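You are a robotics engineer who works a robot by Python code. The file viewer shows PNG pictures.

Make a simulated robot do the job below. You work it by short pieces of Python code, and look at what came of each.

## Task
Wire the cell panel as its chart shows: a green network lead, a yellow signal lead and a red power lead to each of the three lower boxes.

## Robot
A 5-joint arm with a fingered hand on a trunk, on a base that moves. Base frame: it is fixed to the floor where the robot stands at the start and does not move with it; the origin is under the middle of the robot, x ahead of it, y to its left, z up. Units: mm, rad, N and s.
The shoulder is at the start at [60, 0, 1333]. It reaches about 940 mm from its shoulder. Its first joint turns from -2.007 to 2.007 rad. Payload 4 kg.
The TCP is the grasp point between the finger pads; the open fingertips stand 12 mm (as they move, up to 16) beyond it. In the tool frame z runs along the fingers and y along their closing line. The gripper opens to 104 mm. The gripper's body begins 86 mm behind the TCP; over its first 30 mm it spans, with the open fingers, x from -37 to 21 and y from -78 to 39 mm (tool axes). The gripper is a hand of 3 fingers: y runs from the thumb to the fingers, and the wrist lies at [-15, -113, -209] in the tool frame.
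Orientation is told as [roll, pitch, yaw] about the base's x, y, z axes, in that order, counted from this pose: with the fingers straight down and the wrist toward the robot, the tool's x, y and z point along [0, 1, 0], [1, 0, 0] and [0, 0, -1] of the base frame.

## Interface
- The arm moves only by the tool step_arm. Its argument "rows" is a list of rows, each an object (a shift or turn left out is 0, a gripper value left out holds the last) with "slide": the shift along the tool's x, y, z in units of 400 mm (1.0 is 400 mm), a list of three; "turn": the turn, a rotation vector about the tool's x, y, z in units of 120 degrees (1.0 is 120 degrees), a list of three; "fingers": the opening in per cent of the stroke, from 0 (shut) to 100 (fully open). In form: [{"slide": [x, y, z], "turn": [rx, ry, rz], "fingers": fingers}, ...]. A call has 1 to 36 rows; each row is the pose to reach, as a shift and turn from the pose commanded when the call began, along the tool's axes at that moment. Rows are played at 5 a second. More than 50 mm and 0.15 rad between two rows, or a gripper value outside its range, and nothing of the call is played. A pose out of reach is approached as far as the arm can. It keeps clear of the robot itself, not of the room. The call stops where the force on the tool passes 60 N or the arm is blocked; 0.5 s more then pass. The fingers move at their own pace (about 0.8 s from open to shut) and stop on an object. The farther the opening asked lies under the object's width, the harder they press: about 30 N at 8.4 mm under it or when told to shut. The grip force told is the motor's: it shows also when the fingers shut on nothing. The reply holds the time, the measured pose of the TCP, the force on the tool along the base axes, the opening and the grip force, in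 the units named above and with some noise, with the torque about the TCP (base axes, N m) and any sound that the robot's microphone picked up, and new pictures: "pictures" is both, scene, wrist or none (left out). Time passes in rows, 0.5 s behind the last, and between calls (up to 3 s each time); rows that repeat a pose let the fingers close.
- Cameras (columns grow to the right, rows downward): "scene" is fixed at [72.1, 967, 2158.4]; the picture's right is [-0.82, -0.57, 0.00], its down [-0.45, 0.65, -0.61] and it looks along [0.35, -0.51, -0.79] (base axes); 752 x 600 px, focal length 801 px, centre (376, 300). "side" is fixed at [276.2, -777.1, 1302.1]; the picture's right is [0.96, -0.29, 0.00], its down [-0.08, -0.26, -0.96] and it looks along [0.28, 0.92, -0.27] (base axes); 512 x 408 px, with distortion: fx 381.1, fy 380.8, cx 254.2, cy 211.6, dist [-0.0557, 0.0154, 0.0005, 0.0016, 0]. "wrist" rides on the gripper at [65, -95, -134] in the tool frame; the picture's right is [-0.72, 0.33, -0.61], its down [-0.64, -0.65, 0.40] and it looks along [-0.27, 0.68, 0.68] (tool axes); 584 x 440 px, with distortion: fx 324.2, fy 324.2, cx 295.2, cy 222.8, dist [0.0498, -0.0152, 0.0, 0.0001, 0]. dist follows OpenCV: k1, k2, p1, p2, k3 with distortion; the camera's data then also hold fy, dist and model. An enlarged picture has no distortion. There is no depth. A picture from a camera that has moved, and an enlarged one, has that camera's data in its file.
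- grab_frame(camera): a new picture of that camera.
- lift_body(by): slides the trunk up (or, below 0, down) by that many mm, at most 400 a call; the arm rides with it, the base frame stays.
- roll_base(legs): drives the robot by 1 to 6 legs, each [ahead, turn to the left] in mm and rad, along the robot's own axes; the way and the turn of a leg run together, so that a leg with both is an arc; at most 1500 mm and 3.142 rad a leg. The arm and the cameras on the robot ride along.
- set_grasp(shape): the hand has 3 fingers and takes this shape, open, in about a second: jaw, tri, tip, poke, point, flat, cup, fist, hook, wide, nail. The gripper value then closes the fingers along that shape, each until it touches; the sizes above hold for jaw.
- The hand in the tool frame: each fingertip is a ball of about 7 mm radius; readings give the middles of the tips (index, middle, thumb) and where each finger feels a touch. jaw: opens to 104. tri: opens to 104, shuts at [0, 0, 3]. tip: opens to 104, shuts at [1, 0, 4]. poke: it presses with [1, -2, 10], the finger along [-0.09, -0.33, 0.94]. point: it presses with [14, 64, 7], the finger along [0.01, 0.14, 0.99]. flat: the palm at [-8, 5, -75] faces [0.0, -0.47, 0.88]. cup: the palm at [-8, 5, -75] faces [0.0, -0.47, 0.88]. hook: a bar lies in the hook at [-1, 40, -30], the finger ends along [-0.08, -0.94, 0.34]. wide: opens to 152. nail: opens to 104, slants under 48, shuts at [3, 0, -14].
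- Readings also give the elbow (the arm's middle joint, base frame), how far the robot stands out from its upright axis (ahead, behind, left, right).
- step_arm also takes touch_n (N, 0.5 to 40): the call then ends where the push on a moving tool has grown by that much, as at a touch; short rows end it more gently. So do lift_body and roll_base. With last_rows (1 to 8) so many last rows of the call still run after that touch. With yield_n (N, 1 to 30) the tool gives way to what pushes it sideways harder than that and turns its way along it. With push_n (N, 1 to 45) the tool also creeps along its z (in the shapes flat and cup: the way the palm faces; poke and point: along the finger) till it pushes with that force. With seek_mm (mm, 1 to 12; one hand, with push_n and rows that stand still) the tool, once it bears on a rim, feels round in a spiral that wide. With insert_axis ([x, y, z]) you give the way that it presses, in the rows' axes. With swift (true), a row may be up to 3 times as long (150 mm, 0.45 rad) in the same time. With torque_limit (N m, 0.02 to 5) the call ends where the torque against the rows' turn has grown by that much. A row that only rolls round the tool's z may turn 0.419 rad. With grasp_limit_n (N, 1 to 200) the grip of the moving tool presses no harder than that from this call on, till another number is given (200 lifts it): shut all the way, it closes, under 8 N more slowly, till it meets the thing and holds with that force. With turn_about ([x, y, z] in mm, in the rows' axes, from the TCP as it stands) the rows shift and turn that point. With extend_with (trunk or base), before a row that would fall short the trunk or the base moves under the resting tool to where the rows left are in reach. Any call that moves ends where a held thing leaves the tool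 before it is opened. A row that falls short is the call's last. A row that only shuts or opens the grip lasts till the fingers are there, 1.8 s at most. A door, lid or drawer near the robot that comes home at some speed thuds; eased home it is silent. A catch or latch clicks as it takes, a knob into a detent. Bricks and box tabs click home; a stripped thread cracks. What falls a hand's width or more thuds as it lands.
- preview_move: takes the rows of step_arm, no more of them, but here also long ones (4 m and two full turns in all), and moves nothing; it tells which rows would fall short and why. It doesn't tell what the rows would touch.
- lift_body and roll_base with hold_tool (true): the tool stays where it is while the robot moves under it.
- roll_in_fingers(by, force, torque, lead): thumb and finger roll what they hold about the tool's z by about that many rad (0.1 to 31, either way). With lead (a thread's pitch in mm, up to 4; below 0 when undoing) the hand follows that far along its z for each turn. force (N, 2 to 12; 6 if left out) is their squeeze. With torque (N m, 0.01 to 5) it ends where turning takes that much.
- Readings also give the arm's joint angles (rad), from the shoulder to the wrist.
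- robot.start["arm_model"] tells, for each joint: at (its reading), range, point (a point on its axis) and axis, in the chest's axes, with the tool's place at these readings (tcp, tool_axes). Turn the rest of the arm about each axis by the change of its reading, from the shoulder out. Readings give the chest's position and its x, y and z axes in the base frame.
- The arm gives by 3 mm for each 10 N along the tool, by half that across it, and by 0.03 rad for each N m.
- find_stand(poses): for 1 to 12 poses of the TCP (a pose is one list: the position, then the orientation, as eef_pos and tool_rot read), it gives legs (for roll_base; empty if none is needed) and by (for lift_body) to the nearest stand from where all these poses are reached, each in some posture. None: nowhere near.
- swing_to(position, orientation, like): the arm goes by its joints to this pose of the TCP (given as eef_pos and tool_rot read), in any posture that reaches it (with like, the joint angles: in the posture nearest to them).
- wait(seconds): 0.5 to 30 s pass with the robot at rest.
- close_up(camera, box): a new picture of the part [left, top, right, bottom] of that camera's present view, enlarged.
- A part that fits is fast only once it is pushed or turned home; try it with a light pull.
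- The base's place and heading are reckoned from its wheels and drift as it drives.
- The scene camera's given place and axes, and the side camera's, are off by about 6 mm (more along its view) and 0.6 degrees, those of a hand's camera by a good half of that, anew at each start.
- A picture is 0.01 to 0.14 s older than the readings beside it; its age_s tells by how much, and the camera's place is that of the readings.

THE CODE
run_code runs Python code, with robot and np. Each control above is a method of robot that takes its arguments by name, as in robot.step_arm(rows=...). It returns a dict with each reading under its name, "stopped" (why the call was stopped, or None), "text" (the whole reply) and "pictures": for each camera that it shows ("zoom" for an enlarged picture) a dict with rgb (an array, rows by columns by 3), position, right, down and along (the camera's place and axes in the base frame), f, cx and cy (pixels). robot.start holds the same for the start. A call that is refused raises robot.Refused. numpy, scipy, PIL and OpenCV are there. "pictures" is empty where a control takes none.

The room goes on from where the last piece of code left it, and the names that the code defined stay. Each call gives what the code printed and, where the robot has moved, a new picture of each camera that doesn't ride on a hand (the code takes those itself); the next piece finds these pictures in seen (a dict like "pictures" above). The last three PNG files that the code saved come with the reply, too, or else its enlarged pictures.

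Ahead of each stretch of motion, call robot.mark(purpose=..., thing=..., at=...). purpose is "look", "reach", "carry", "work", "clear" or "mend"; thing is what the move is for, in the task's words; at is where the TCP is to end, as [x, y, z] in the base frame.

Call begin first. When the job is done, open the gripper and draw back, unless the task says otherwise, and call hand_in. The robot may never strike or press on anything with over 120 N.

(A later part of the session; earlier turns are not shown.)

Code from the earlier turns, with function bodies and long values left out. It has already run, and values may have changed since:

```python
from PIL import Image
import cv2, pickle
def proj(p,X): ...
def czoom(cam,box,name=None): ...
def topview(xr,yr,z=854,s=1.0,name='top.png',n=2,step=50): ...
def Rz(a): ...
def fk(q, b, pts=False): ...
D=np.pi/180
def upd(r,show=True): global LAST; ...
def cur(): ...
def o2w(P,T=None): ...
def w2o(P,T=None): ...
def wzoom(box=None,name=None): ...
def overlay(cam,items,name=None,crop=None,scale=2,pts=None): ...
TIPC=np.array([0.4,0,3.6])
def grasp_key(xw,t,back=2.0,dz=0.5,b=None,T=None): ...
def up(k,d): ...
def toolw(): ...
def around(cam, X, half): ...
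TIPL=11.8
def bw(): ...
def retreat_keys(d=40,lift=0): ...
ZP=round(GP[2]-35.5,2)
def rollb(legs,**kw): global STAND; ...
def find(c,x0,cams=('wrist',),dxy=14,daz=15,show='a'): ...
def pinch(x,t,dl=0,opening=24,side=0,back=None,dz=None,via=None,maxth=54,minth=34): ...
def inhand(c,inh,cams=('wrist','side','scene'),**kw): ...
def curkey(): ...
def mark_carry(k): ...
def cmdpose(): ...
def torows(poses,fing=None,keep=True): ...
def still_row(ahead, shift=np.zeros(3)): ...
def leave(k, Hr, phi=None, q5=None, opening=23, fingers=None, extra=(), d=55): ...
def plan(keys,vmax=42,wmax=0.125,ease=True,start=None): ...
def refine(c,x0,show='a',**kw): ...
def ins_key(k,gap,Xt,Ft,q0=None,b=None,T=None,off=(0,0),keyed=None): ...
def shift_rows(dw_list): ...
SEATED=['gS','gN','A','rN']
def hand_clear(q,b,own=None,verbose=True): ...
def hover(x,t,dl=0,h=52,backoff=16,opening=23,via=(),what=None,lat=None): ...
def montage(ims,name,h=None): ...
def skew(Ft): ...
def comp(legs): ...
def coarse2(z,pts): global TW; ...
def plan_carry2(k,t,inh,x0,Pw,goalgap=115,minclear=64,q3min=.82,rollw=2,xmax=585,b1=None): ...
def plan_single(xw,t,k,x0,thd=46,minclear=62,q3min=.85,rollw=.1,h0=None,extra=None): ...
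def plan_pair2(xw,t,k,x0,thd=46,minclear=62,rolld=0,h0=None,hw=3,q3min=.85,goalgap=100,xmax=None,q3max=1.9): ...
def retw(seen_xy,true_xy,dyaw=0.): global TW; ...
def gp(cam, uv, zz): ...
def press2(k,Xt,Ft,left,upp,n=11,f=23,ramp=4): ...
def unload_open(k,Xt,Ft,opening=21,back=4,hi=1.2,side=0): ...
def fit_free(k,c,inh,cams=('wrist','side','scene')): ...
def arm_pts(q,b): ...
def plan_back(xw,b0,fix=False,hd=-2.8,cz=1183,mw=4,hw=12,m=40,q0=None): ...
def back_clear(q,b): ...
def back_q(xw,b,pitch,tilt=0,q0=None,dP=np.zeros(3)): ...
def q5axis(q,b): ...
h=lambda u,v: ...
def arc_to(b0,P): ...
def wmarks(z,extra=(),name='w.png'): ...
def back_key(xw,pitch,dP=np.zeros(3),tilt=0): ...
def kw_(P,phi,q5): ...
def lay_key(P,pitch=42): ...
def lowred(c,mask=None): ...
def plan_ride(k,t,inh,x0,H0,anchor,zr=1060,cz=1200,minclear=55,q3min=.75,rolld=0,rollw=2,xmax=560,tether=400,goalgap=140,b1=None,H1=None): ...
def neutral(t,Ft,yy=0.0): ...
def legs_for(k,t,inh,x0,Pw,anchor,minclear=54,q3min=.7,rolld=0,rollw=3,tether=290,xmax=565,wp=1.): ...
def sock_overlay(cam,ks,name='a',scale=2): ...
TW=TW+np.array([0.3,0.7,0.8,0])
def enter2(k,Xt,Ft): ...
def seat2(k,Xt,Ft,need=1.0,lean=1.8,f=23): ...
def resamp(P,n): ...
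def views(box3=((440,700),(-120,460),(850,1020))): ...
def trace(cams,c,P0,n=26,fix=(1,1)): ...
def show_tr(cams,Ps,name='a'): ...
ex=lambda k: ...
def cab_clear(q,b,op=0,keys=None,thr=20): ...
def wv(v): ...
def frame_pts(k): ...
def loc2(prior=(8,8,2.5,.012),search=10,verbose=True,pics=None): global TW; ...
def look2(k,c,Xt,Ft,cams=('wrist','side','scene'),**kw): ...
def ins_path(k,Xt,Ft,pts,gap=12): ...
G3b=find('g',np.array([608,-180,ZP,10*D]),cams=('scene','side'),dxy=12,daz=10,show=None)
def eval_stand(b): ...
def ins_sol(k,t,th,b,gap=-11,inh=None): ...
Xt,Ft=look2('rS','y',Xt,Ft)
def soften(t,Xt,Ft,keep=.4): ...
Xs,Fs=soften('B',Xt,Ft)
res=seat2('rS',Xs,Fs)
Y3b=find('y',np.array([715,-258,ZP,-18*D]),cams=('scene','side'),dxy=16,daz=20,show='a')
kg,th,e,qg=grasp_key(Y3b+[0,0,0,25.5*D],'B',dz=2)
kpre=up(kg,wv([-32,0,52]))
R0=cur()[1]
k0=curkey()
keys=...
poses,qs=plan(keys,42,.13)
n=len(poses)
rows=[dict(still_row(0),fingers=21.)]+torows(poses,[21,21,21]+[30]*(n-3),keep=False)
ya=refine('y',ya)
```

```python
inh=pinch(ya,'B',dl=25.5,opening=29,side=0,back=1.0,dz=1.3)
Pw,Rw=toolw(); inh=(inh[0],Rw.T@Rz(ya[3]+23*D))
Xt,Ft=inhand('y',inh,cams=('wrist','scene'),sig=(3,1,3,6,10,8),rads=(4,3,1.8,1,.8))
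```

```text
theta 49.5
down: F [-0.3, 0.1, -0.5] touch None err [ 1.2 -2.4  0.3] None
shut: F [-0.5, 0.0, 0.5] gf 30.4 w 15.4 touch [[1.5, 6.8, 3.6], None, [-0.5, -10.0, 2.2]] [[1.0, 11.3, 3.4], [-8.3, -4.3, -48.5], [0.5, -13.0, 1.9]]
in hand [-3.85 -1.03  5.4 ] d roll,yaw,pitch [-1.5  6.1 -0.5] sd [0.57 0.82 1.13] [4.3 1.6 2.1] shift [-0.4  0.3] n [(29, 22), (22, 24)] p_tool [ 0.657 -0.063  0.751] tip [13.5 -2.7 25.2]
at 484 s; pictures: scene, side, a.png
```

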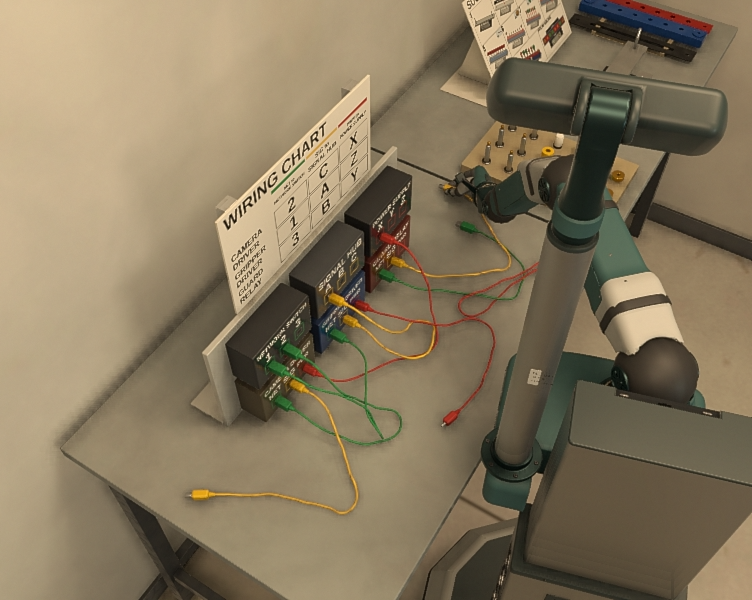

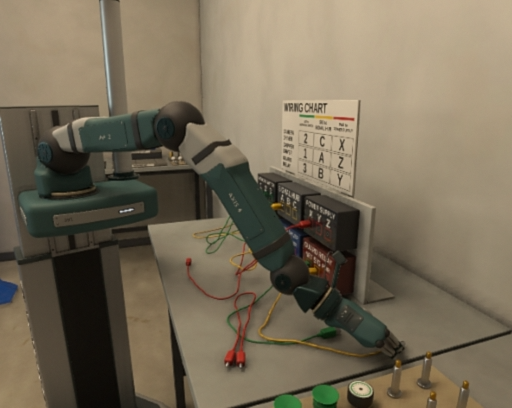

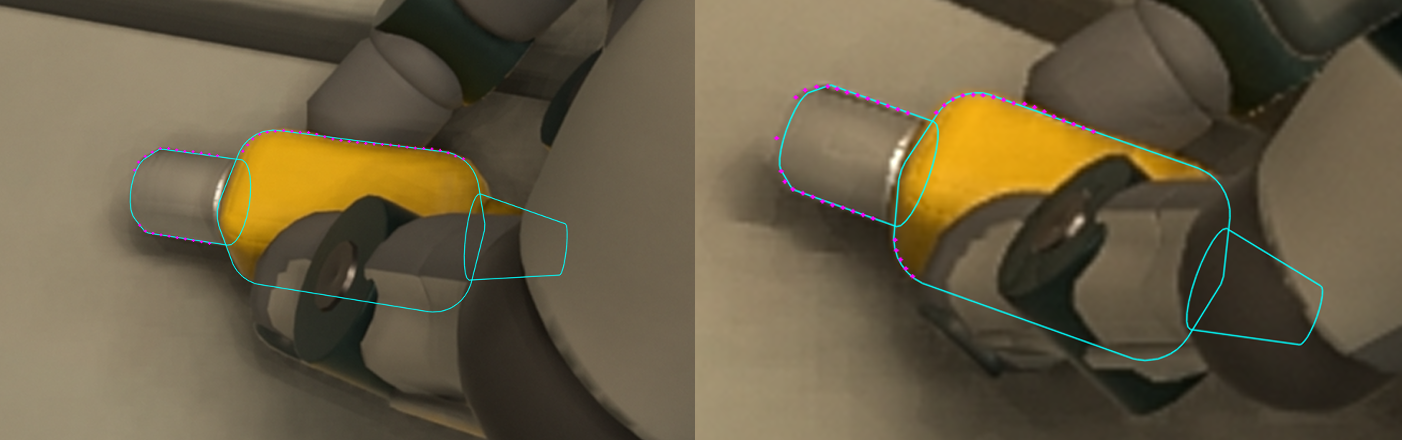

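```python
Xt=np.array([-1.5,-1,5.]); Fn=neutral('B',Ft,0); k0=curkey()
qi=ins_sol('B','B',None,bw(),gap=14,inh=(Xt,Fn))[1]
def ins_path(k,Xt,Ft,pts,gap=12,q0=None):
    ki,qi,e,ro=ins_key(k,gap,Xt,Ft,q0=q0); print('q',qi,'roll',round(ro/D,1),'e',round(e,2))
    return [ins_key(k,g,Xt,Ft,q0=qi,off=(l,u))[0] for g,l,u in pts]+[ki]
ks=ins_path('B',Xt,Fn,[(62,-60,55),(42,-12,18)],gap=16,q0=qi)
mix=lambda a:k0[3:]*(1-a)+ks[0][3:]*a
keys=[up(k0,wv([-8,0,35])),np.r_[w2o(np.array([625,-190,990.])),mix(.3)],np.r_[w2o(np.array([585,-20,1075.])),mix(.7)]]+ks
poses,qs=plan(keys,38,.11); print(len(poses),qs[:,2].max())
print([({a:v[:2] for a,v in cab_clear(q,bw()).items()},hand_clear(q,bw())) for q in qs[1:]])
qe=ins_key('B',-11,Xt,Fn,q0=qs[-1])[1]; print(cab_clear(qe,bw()),hand_clear(qe,bw()))
mark_carry('B')
r=upd(robot.step_arm(rows=torows(poses),grasp_limit_n=12))
Xt,Ft=look2('B','y',Xt,Fn)
z=wzoom(); Image.fromarray(z['rgb']).save('w.png')
```

```text
q [-1.151  0.439  2.27  -0.203  2.036] roll 44.2 e 0.0
19 2.3838484271321394
[({}, {}), ({}, {}), ({}, {}), ({}, {}), ({}, {}), ({}, {}), ({}, {}), ({}, {}), ({}, {}), ({}, {}), ({}, {}), ({}, {}), ({}, {}), ({}, {}), ({}, {}), ({}, {}), ({}, {}), ({}, {'A': (22, 0)})]
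{} {'boxes': (7, 0), 'A': (19, 0)}
t 488.7 stop None P [634.2, 262.8, 1009.5] rot [0.831, 0.772, -1.438] F [0.1, -0.9, -0.9] M [0.03, -0.01, -0.01] w 13.6 gf 11.9
    ['touch: [[1.3, 6.2, 2.6], -, [0.4, -10.3, 2.4]]', "joints allow a turn about the tool's z of: [0.0, 0.0]", 'stops so far: 3']
loc2 shift [-0.117  0.86   0.111 -0.   ] {'C': 13.2, 'X': 9.4, 'Y': 2.0, 'gP': 5.1, 'rN': 2.6, 'rS': 2.7, 'rP': 1.1, 'A': 13.6, 'B': 19.1, 'cP': 1.7, 'gS': 3.5}
in hand [-1.64 -2.1   4.62] d roll,yaw,pitch [ 2.8  1.5 -2. ] sd [0.25 0.37 0.55] [2.2 0.6 0.4] shift [-0.6 -0.4 -0.1 -0.3] n [(27, 24), (3, 25), (30, 25)] p_tool [ 0.684 -0.026  0.729] tip [16.4 -2.8 23.9]
tip vs B: depth -18.4 left 2.7 up 1.3 | yaw -1.1 pitch up 1.6 roll 47.0
skew 2.4
at 489 s; pictures: scene, side, a.png, w.png
```

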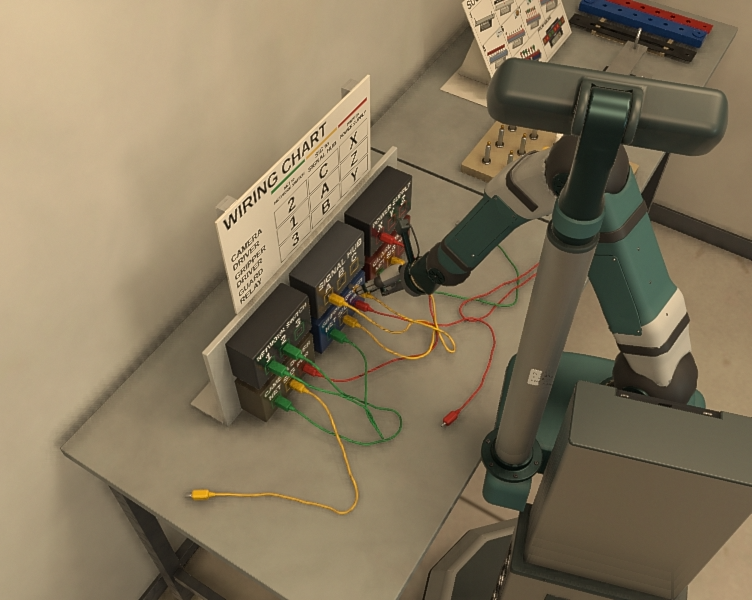

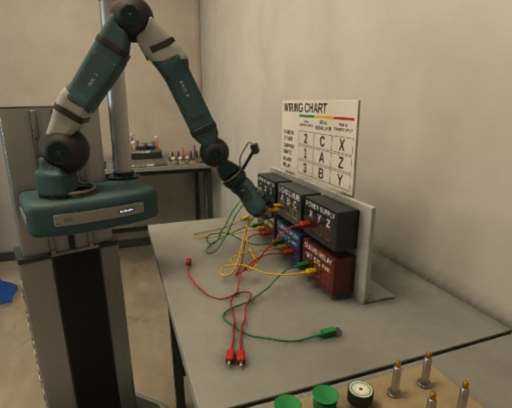

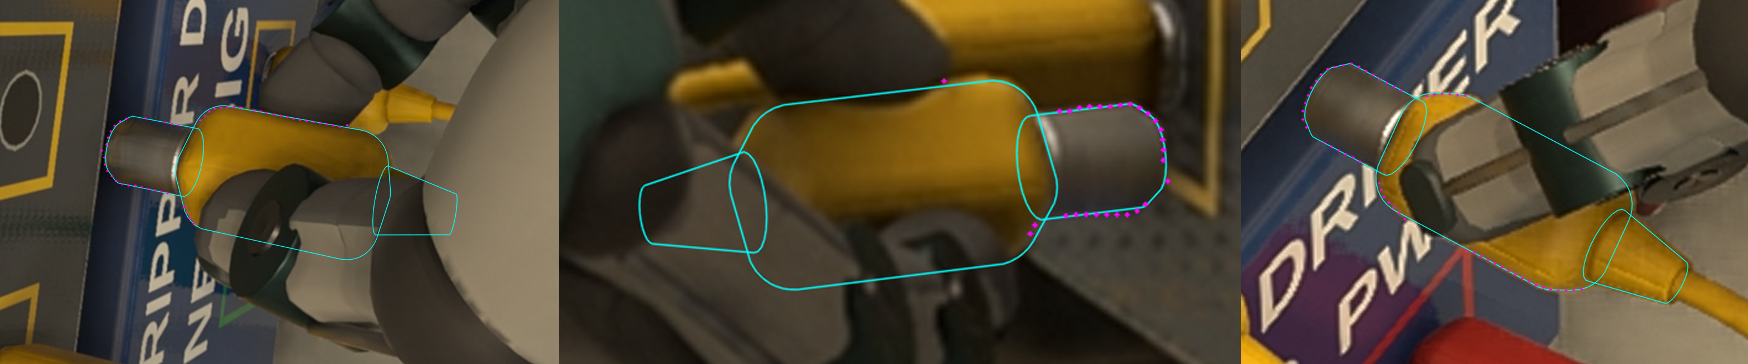

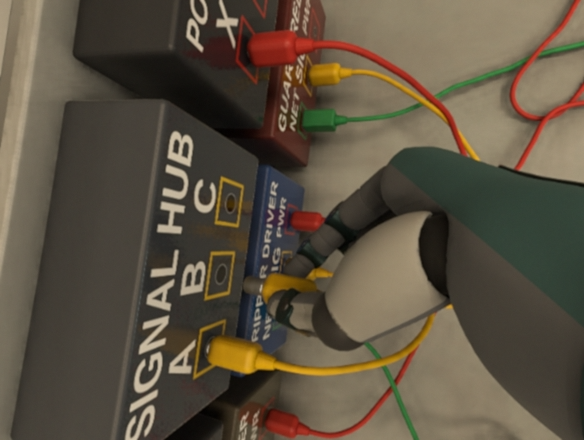

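```python
res=seat2('B',Xt,Ft); print(res,SEATED)
```

```text
tip vs B: depth -18.4 left 2.7 up 1.3 | yaw -1.1 pitch up 1.6 roll 47.0
tip vs B: depth -2.5 left -0.9 up 0.5 | yaw -0.9 pitch up -0.5 roll 46.9
enter: stop True F [-0.7, -0.5, -1.6] gf 11.9 []
tip vs B: depth 2.8 left 0.6 up 0.4 | yaw -0.9 pitch up -0.5 roll 47.1
lateral 0.8 1.1
press: stop None gf 30.0 w 10.7 ['heard: snap']
wrench at socket: F [-21.5  -4.1  -1.2] M [ 0.001  0.015 -0.113]
tip vs B: depth 14.4 left 0.2 up 0.4 | yaw -0.8 pitch up -1.2 roll 47.2
tug: pull 4.1 F [4.1, 0.4, -2.3] stop None ['mean force: [3.36, 0.14, -1.76]']
tip vs B: depth 12.0 left 0.6 up 0.0 | yaw -0.8 pitch up -0.5 roll 47.0
4.111311004482131 ['gS', 'gN', 'A', 'rN', 'cP', 'X', 'cN', 'cS', '2', '1', 'gP', 'rS', 'B']
at 495 s; pictures: scene, side
```

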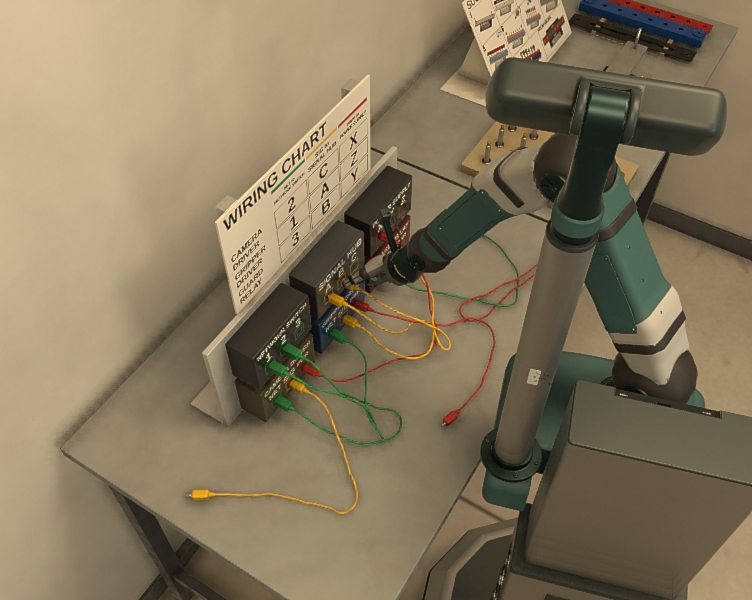

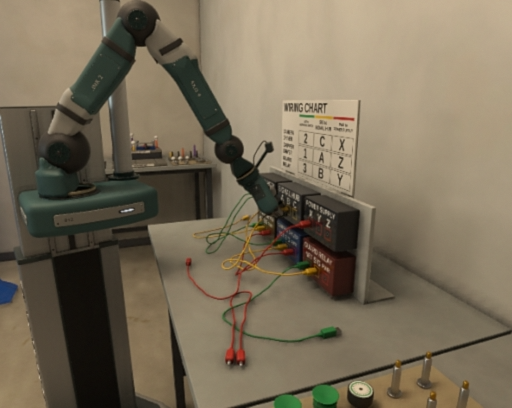

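```python
R2a=find('r',np.array([426,-207,ZP,-98*D]),cams=('side',),dxy=6,daz=15,show=None); R2b=find('r',np.array([408,-200,ZP,-105*D]),cams=('side',),dxy=6,daz=15,show=None)
c=around('side',np.array([450,-130,855.]),110); im=overlay(c,[('r',x[:3],Rz(x[3])) for x in(R2a,R2b)],scale=2); Image.fromarray(im).save('a.png')
G3b=find('g',G3b,cams=('side',),dxy=10,daz=15,show=None)
R3b=find('r',np.array([385,240,ZP,80*D]),cams=('scene','side'),dxy=20,daz=20,show=None)
Y1b=find('y',np.array([668,640,ZP,32*D]),cams=('scene',),dxy=20,daz=15,show=None)
topview((300,760),(-320,720),s=1.3)
```

```text
r [ 426.722 -202.261  858.619] az -103.9 med 0.05 rms 0.14 [73]
   score 0.83 moved [0.7 4.7]
r [ 408.773 -194.384  858.619] az -109.0 med 0.15 rms 0.43 [73]
   score 0.81 moved [0.8 5.6]
g [ 614.835 -178.358  858.619] az 3.9 med 0.05 rms 0.08 [64]
   score 0.92 moved [ 6.1 -2.6]
r [392.397 261.091 858.617] az 78.4 med 0.1 rms 0.34 [70, 69]
   score 0.62 moved [ 7.4 21.1]
y [669.486 637.818 858.62 ] az 36.8 med 0.08 rms 0.08 [66]
   score 0.95 moved [ 1.5 -2.2]
at 495 s; pictures: a.png, top.png
```

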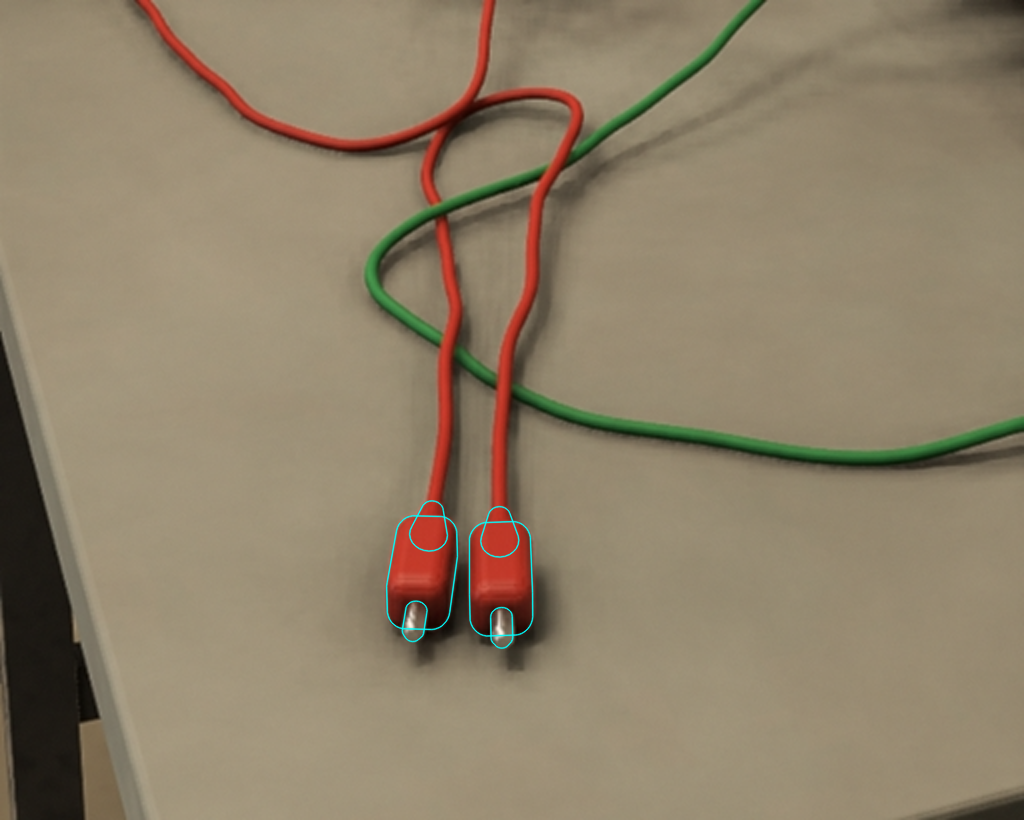

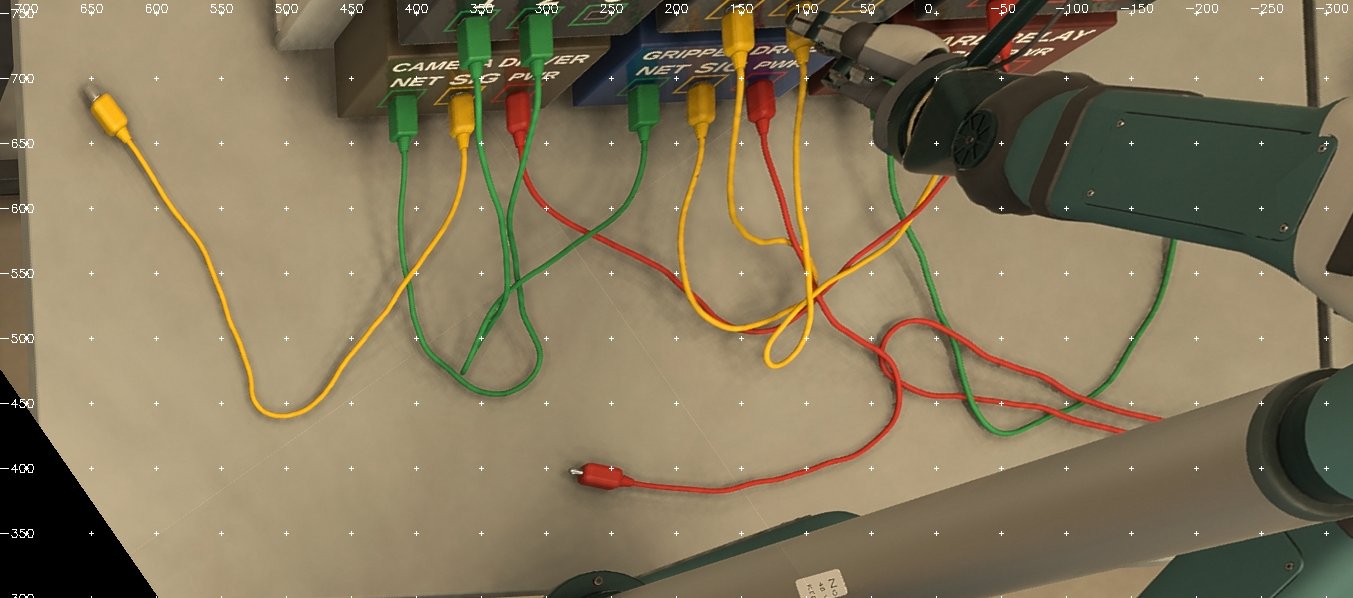

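```python
cs=robot.grab_frame(camera='side')['pictures']['side']; c=czoom('side',[0,60,260,408-141]); c2=czoom('side',[0,200,260,408])
b=bw()
def colbox(b,x0,x1,hw,z0,z1):
    return np.array([Rz(b[2])@np.array([x,y,z])+[b[0],b[1],0] for z in(z0,z1) for x,y in((x0,-hw),(x1,-hw),(x1,hw),(x0,hw))])
ims=[]
for cc in(c,c2):
    im=cv2.resize(cc['rgb'],None,fx=1.6,fy=1.6)
    P=colbox(b,-200,-20,120,600,850); uv=(proj(cc,P)*1.6).astype(int)
    for i in range(4):
        for a_,b_ in((i,(i+1)%4),(4+i,4+(i+1)%4),(i,i+4)): cv2.line(im,tuple(map(int,uv[a_])),tuple(map(int,uv[b_])),(0,255,255),1)
    ims.append(im)
montage(ims,'a',h=650)
sc_=czoom('scene',[400,330,752,600]); im=cv2.resize(sc_['rgb'],None,fx=1.4,fy=1.4)
for zz,col in((850,(0,255,255)),(1300,(255,0,255))):
    uv=(proj(sc_,colbox(b,-200,-20,120,zz,zz)[:4])*1.4).astype(np.int32); cv2.polylines(im,[uv],True,col,1)
Image.fromarray(im).save('b.png')
```

```text
at 495 s; pictures: a.png, b.png
```

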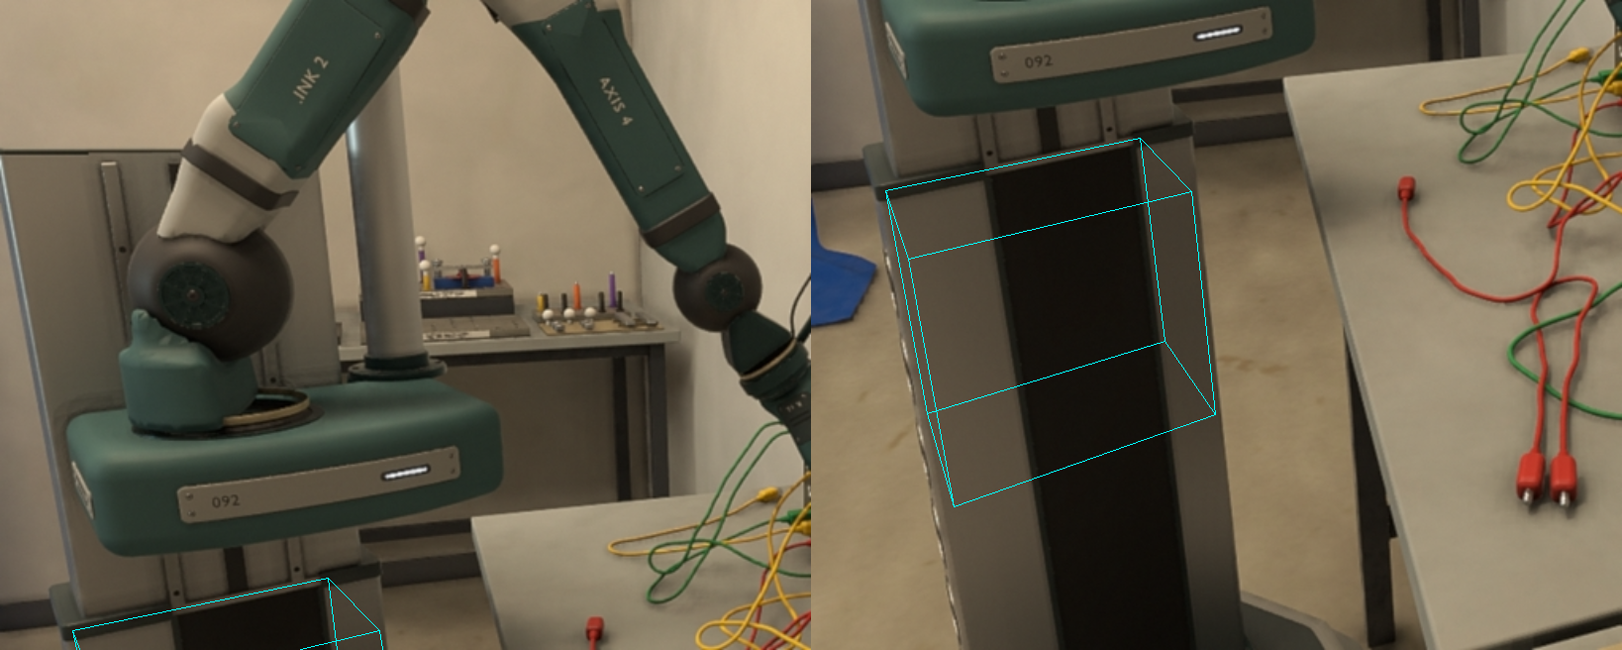

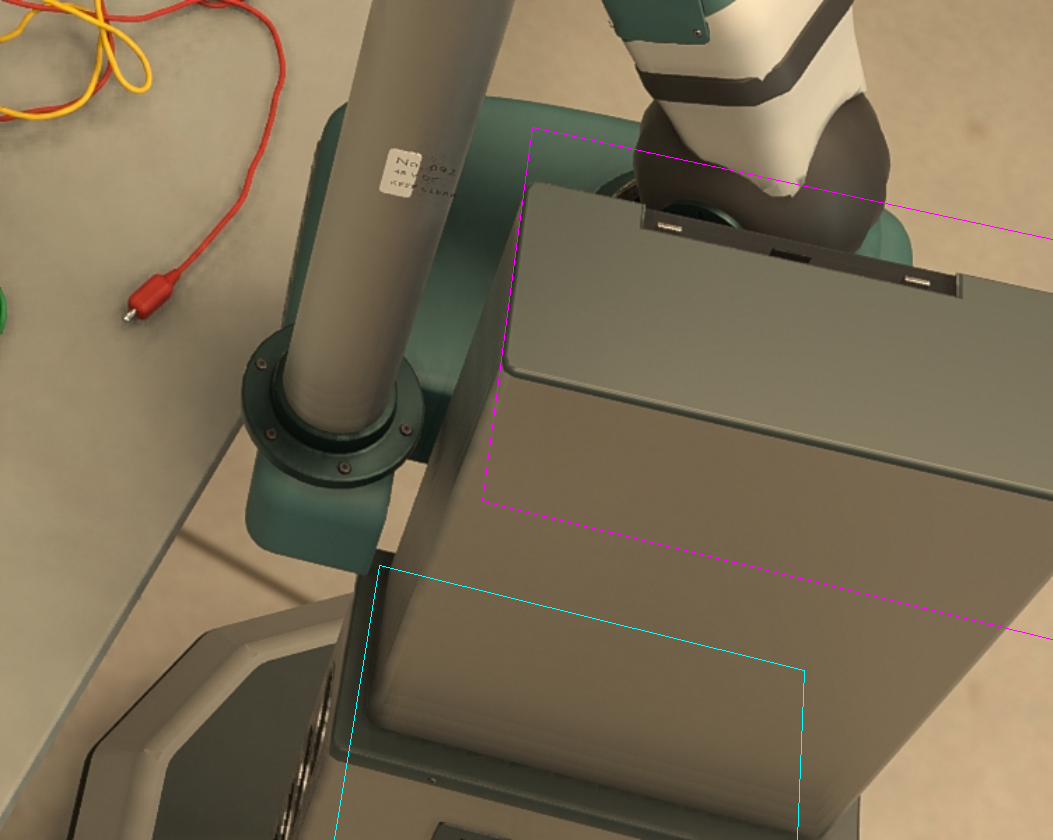

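```python
Hr=np.array([555,235,1105.])
poses,qs=plan(retreat_keys(55,8)+[kw_(Hr,2.45,0.5)],44,.13); print(len(poses),qs[:,2].max(),[hand_clear(q,bw(),own='B') for q in qs])
r=leave('B',Hr,phi=2.45,q5=0.5,opening=22); assert not r['stopped']
robot.mark(purpose='reach',thing='red power lead for the guard relay, first plug',at=[float(v) for v in w2o(R2a[:3])])
r=rollb([[0,-2.27-bw()[2]]]); print(toolw()[0])
z=wzoom(); wmarks(z,[R2a,R2b,G3b,R3b])
```

```text
17 2.4099462612881437 [{'boxes': (17, 0)}, {}, {}, {}, {}, {}, {}, {}, {}, {}, {}, {}, {}, {}, {}, {}, {}]
t 499.1 stop None P [556.7, 287.1, 1106.2] rot [0.31, 0.017, -0.307] F [0.5, -0.4, 0.3] M [0.01, 0.02, -0.01] w 23.4 gf 0.1
    ["joints allow a turn about the tool's z of: [0.0, 0.0]", 'stops so far: 3']
t 502.1 stop None P [334.0, -127.3, 1104.0] rot [0.313, 0.017, -1.358] F [0.8, -0.6, -0.1] M [-0.01, -0.01, 0.01] w 23.4 gf 0.0
    ['stops so far: 3']
planned [  86.468  272.604   -2.27  1198.3  ] got [  86.468  272.604   -2.278 1198.3  ] err [ 0.     0.    -0.008  0.   ]
[ 286.577 -151.963 1103.79 ]
at 502 s; pictures: scene, side, w.png
```

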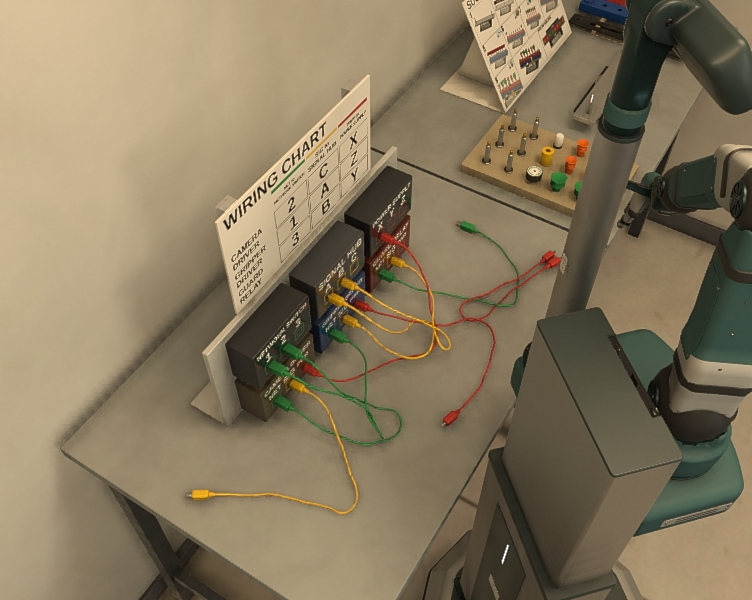

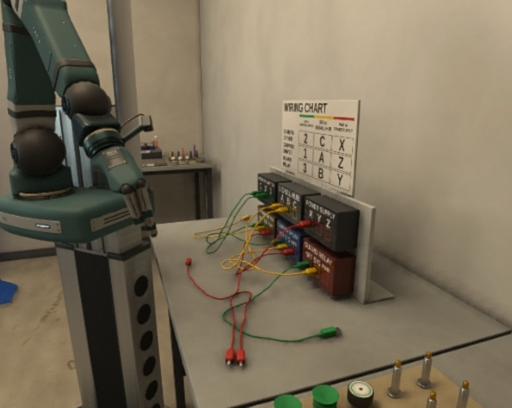

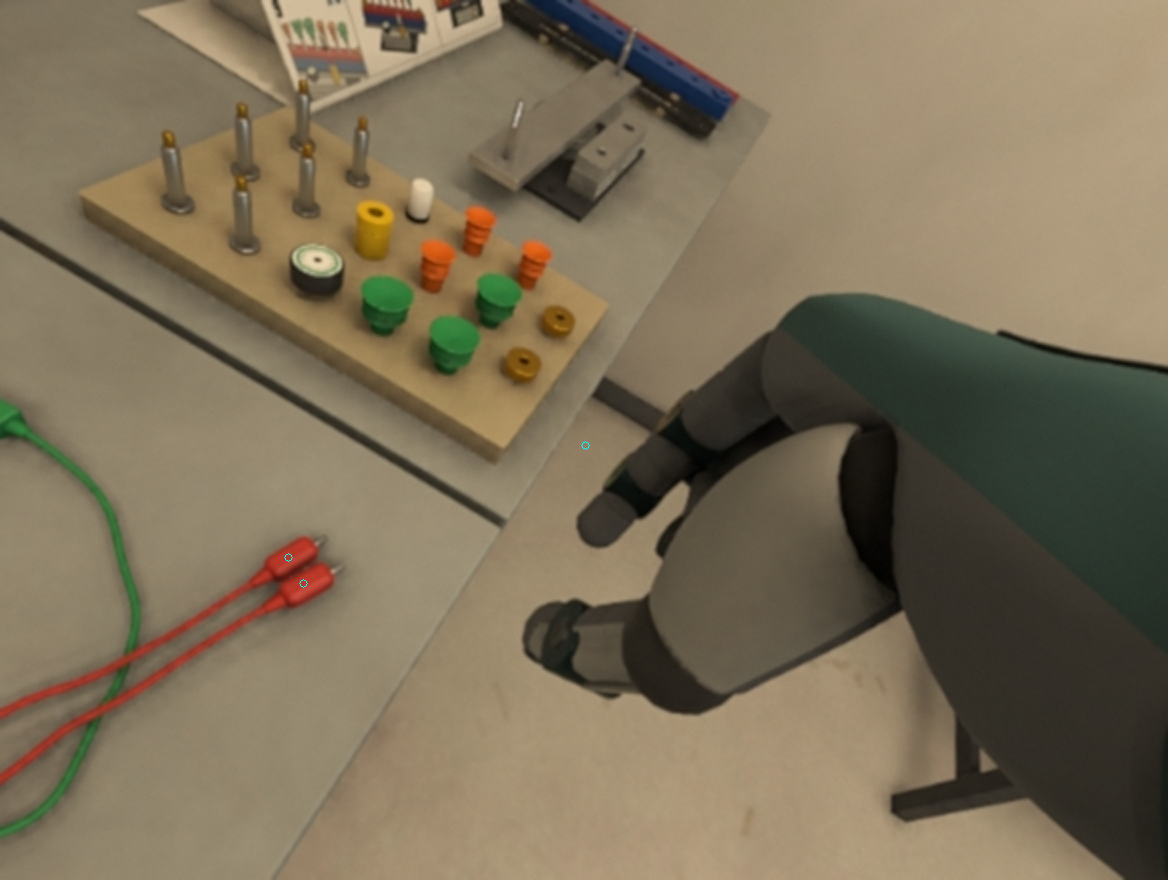

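```python
a_=find('r',R2a,cams=('wrist',),dxy=4,daz=5,show=None); b_=find('r',R2b,cams=('wrist',),dxy=4,daz=5,show=None)
retw((a_+b_)/2,(R2a+R2b)/2,0)
for dl in(8,10,12):
    kg,th,e,qg=grasp_key(R2a+[0,0,0,dl*D],'A',dz=2); print('  ',dl,round(th/D,1),qg,round(e,2))
r=hover(R2a,'A',dl=10,opening=25,h=50,backoff=14)
a_=refine('r',R2a,show='a'); b_=refine('r',R2b,show='b'); print(a_/[1,1,1,D],b_/[1,1,1,D])
```

```text
r [ 424.254 -202.472  858.619] az -103.7 med 0.07 rms 0.17 [67]
   score 0.81 moved [-2.5 -0.2]
r [ 406.282 -194.443  858.619] az -109.3 med 0.04 rms 0.1 [68]
   score 0.83 moved [-2.5 -0.1]
TW [-28.462  12.316  -0.21   -0.113] base [  88.947  272.739   -2.278 1198.3  ]
   8 40.1 [-1.467  0.924  2.013 -0.709 -0.951] 0.0
   10 43.4 [-1.47   0.939  2.027 -0.776 -1.004] 0.0
   12 47.1 [-1.474  0.959  2.04  -0.853 -1.061] 0.0
theta 43.4 q [-1.47   0.939  2.027 -0.776 -1.004] 0.0
wrist fit: d [-0.5  2.1] az -103.5 sd [0.11 0.22] n 40
wrist fit: d [0.3 1.5] az -109.4 sd [0.1 0.2] n 47
[ 426.206 -200.19   858.619 -103.548] [ 409.1   -192.898  858.619 -109.395]
at 506 s; pictures: scene, side, a.png, b.png
```

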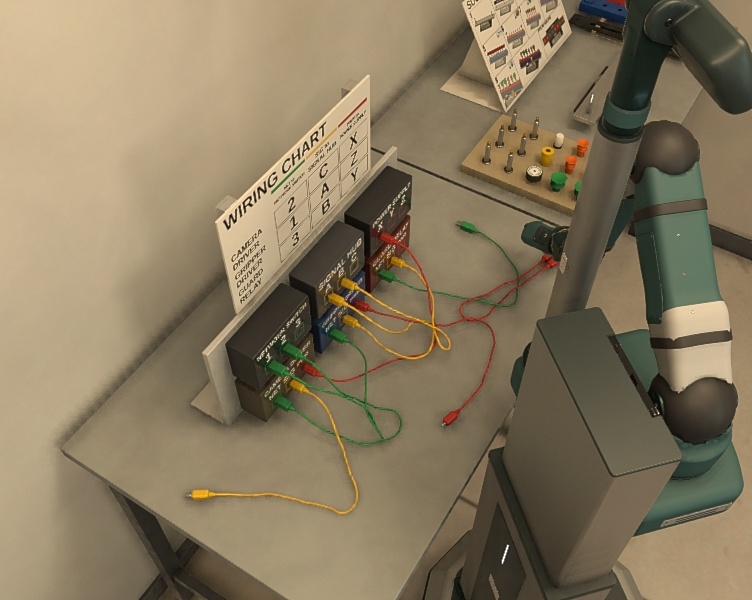

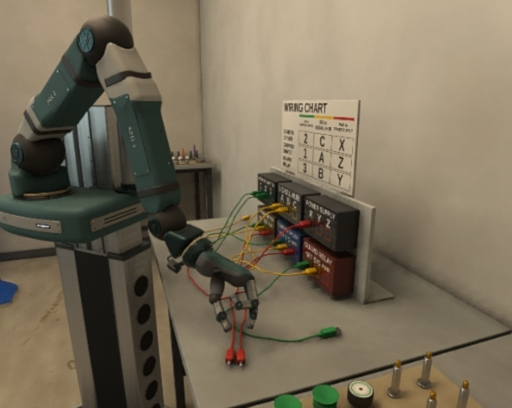

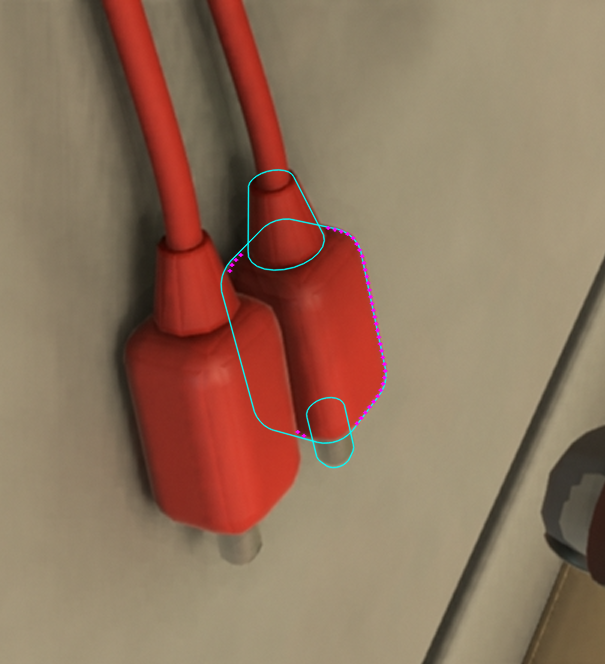

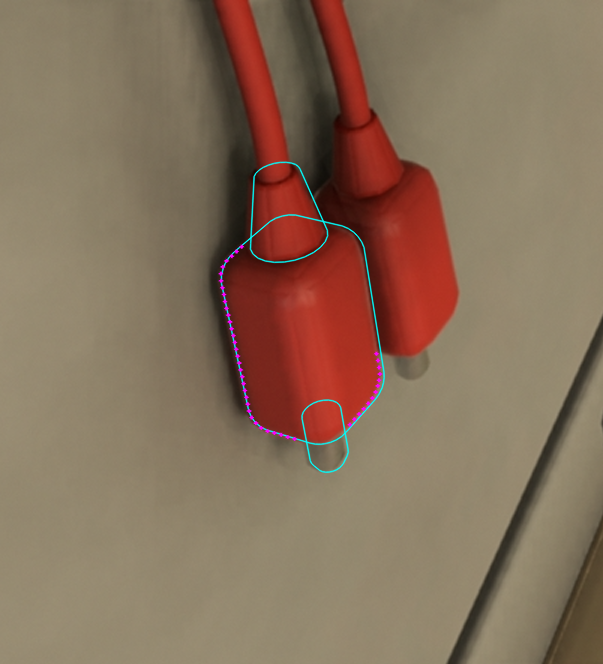

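```python
ra=a_.copy(); rb=b_.copy()
kg,th,e,qg=grasp_key(ra+[0,0,0,12*D],'A',back=3,dz=1.6); print(th/D)
Rw=Rz(TW[3])@fk(qg,cur()[3])[1]; yw=Rw[:,1]
Cg=o2w(kg[:3])+Rw@TIPC
Cl=np.r_[rb[:2]+yw[:2]*22.5,876.]; print(Cg,Cl)
kl=up(kg,wv(Cl-Cg))
robot.mark(purpose='work',thing='slide the second red plug away from the first, to make room for the thumb',at=[float(v) for v in kl[:3]])
poses,qs=plan([up(kl,[0,0,6])],22,.1); r=upd(robot.step_arm(rows=torows(poses)),False)
print((cur()[0]-kl[:3]).round(1),r['force'],r.get('touch'))
dz=cur()[0][2]-kl[2]
rows=shift_rows([np.array([0,0,-d]) for d in np.arange(1.5,dz+3.2,1.5)])
r=upd(robot.step_arm(rows=rows,touch_n=1.5)); print((cur()[0]-kl[:3]).round(1),r['fingertips'])
c=around('side',rb[:3]+[8,0,10],45); z=around('wrist',rb[:3],50); montage([c['rgb'],z['rgb']],'a',h=500)
```

```text
47.39432047835562
[ 426.287 -197.191  860.22 ] [ 431.591 -193.506  876.   ]
[0.9 2.4 6.1] [0.0, -0.6, -0.3] None
t 509.1 stop stopped in row 6: the force on the tool changed by as much as was asked; the commanded pose now lies on the row's line, as far along as the tool got P [481.5, -149.4, 877.7] rot [-0.822, 0.001, 0.093] F [-0.3, -0.1, 0.6] M [0.0, -0.04, 0.03] w 25.6 gf 0.0
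    ['touch: [-, -, [2.8, -24.6, 11.3]]', "joints allow a turn about the tool's z of: [0.0, 0.0]", 'stops so far: 3', "stopped in row 6: the force on the tool changed by as much as was asked; the commanded pose now lies on the row's line, as far along as the tool got"]
[ 1.4  0.9 -1.2] [[0.4, 20.2, 4.2], [-8.5, -3.7, -47.8], [-0.2, -21.3, 3.3]]
at 509 s; pictures: scene, side, a.png
```

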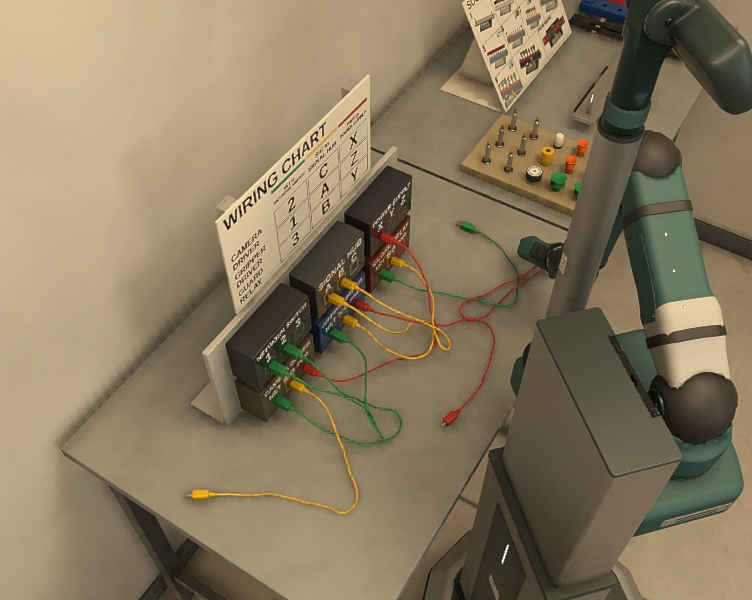

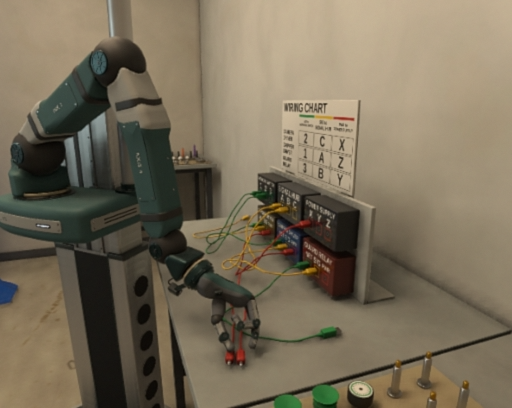

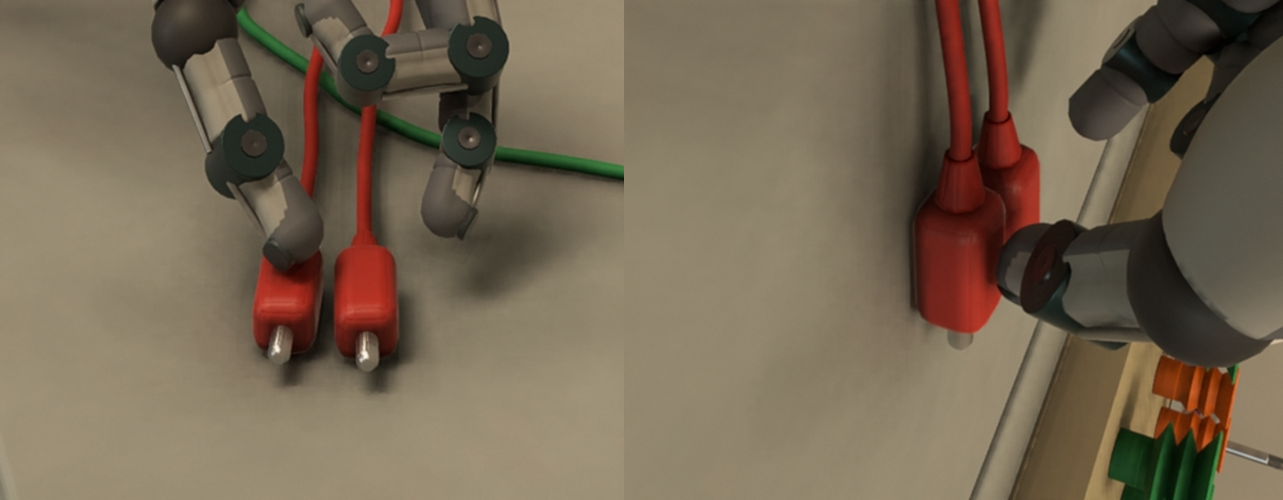

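```python
Rc=cmdpose()[1]; dn=[float(v) for v in Rc.T@np.array([0,0,-1.])]
rows=[dict(still_row(0),fingers=float(f)) for f in(32,40,48,56,63,69,69)]
r=upd(robot.step_arm(rows=rows,push_n=2,insert_axis=dn)); print((cur()[0]-kl[:3]).round(1),r['fingertips'])
c=around('side',rb[:3]+[0,0,10],55); z=around('wrist',rb[:3],60); montage([c['rgb'],z['rgb']],'a',h=500)
```

```text
t 511.8 stop None P [482.7, -149.2, 871.3] rot [-0.822, 0.001, 0.093] F [0.0, -0.8, -0.9] M [-0.03, 0.0, -0.01] w 71.9 gf 0.2
    ['mean force: [0.09, 0.08, 0.44]', "joints allow a turn about the tool's z of: [0.0, 0.0]", 'stops so far: 3']
[ 2.6  1.1 -7.6] [[-0.8, 41.7, 3.8], [-8.5, -3.7, -47.8], [-0.3, -43.0, 3.0]]
at 512 s; pictures: scene, side, a.png
```

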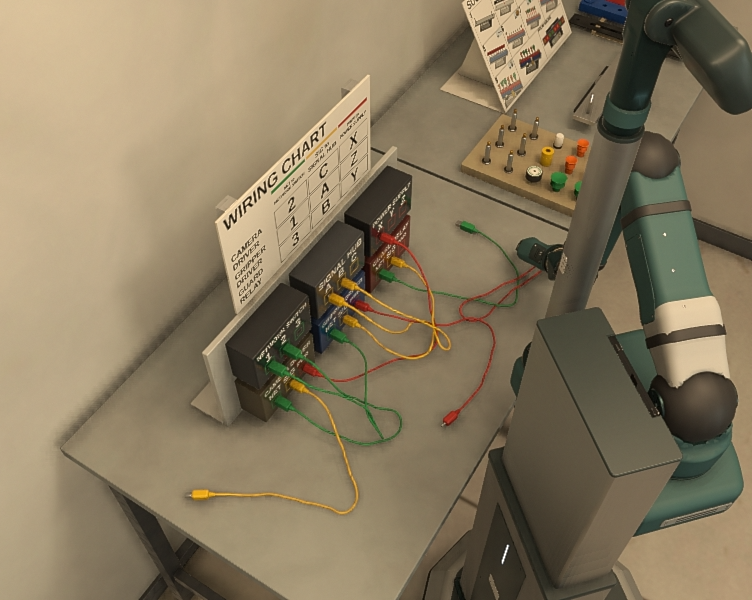

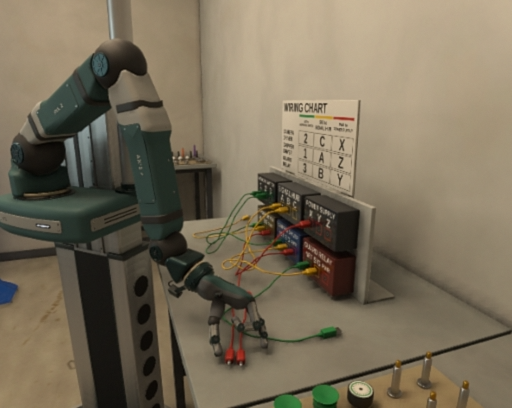

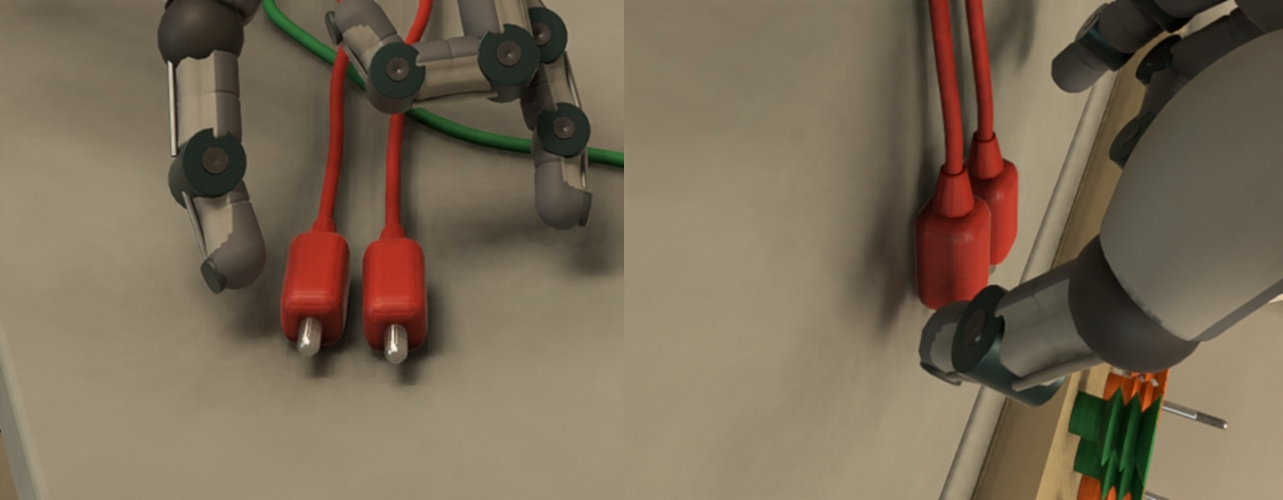

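```python
gr=(ra[:2]+rb[:2])/2; Cl=np.r_[gr+yw[:2]*24.4,873.]; kl=up(kg,wv(Cl-Cg)); print(Cl)
robot.mark(purpose='mend',thing='slide the second red plug away from the first, to make room for the thumb',at=[float(v) for v in kl[:3]])
k0=curkey()
poses,qs=plan([up(k0,[0,0,11]),up(kl,[0,0,7.5])],9,.1); n=len(poses)
r=upd(robot.step_arm(rows=torows(poses+[poses[-1]]*2,[69]+list(np.linspace(60,25,n-1))+[25,25])),False)
err=cur()[0]-kl[:3]; print(err.round(1),r['force'],r.get('touch'),r['fingertips'])
ew=Rz(TW[3])@err
rows=shift_rows([np.array([-ew[0],-ew[1],-d]) for d in np.arange(1.5,err[2]+3.2,1.5)])
r=upd(robot.step_arm(rows=rows,touch_n=1.5),False); print((cur()[0]-kl[:3]).round(1),r['force'],r.get('touch'),r['fingertips'])
c=around('side',rb[:3]+[8,0,10],45); z=around('wrist',rb[:3],50); montage([c['rgb'],z['rgb']],'a',h=500)
```

```text
[ 442.044 -197.203  873.   ]
[-0.9 -0.7  7.3] [0.1, -0.2, -0.3] None [[2.3, 9.9, 1.5], [-8.4, -3.5, -48.7], [0.9, -11.1, -0.3]]
[-1.6  0.7  0.1] [0.0, -0.1, 0.0] None [[-0.2, 18.7, 4.4], [-9.7, -3.8, -46.9], [-0.3, -20.6, 2.6]]
at 516 s; pictures: scene, side, a.png
```

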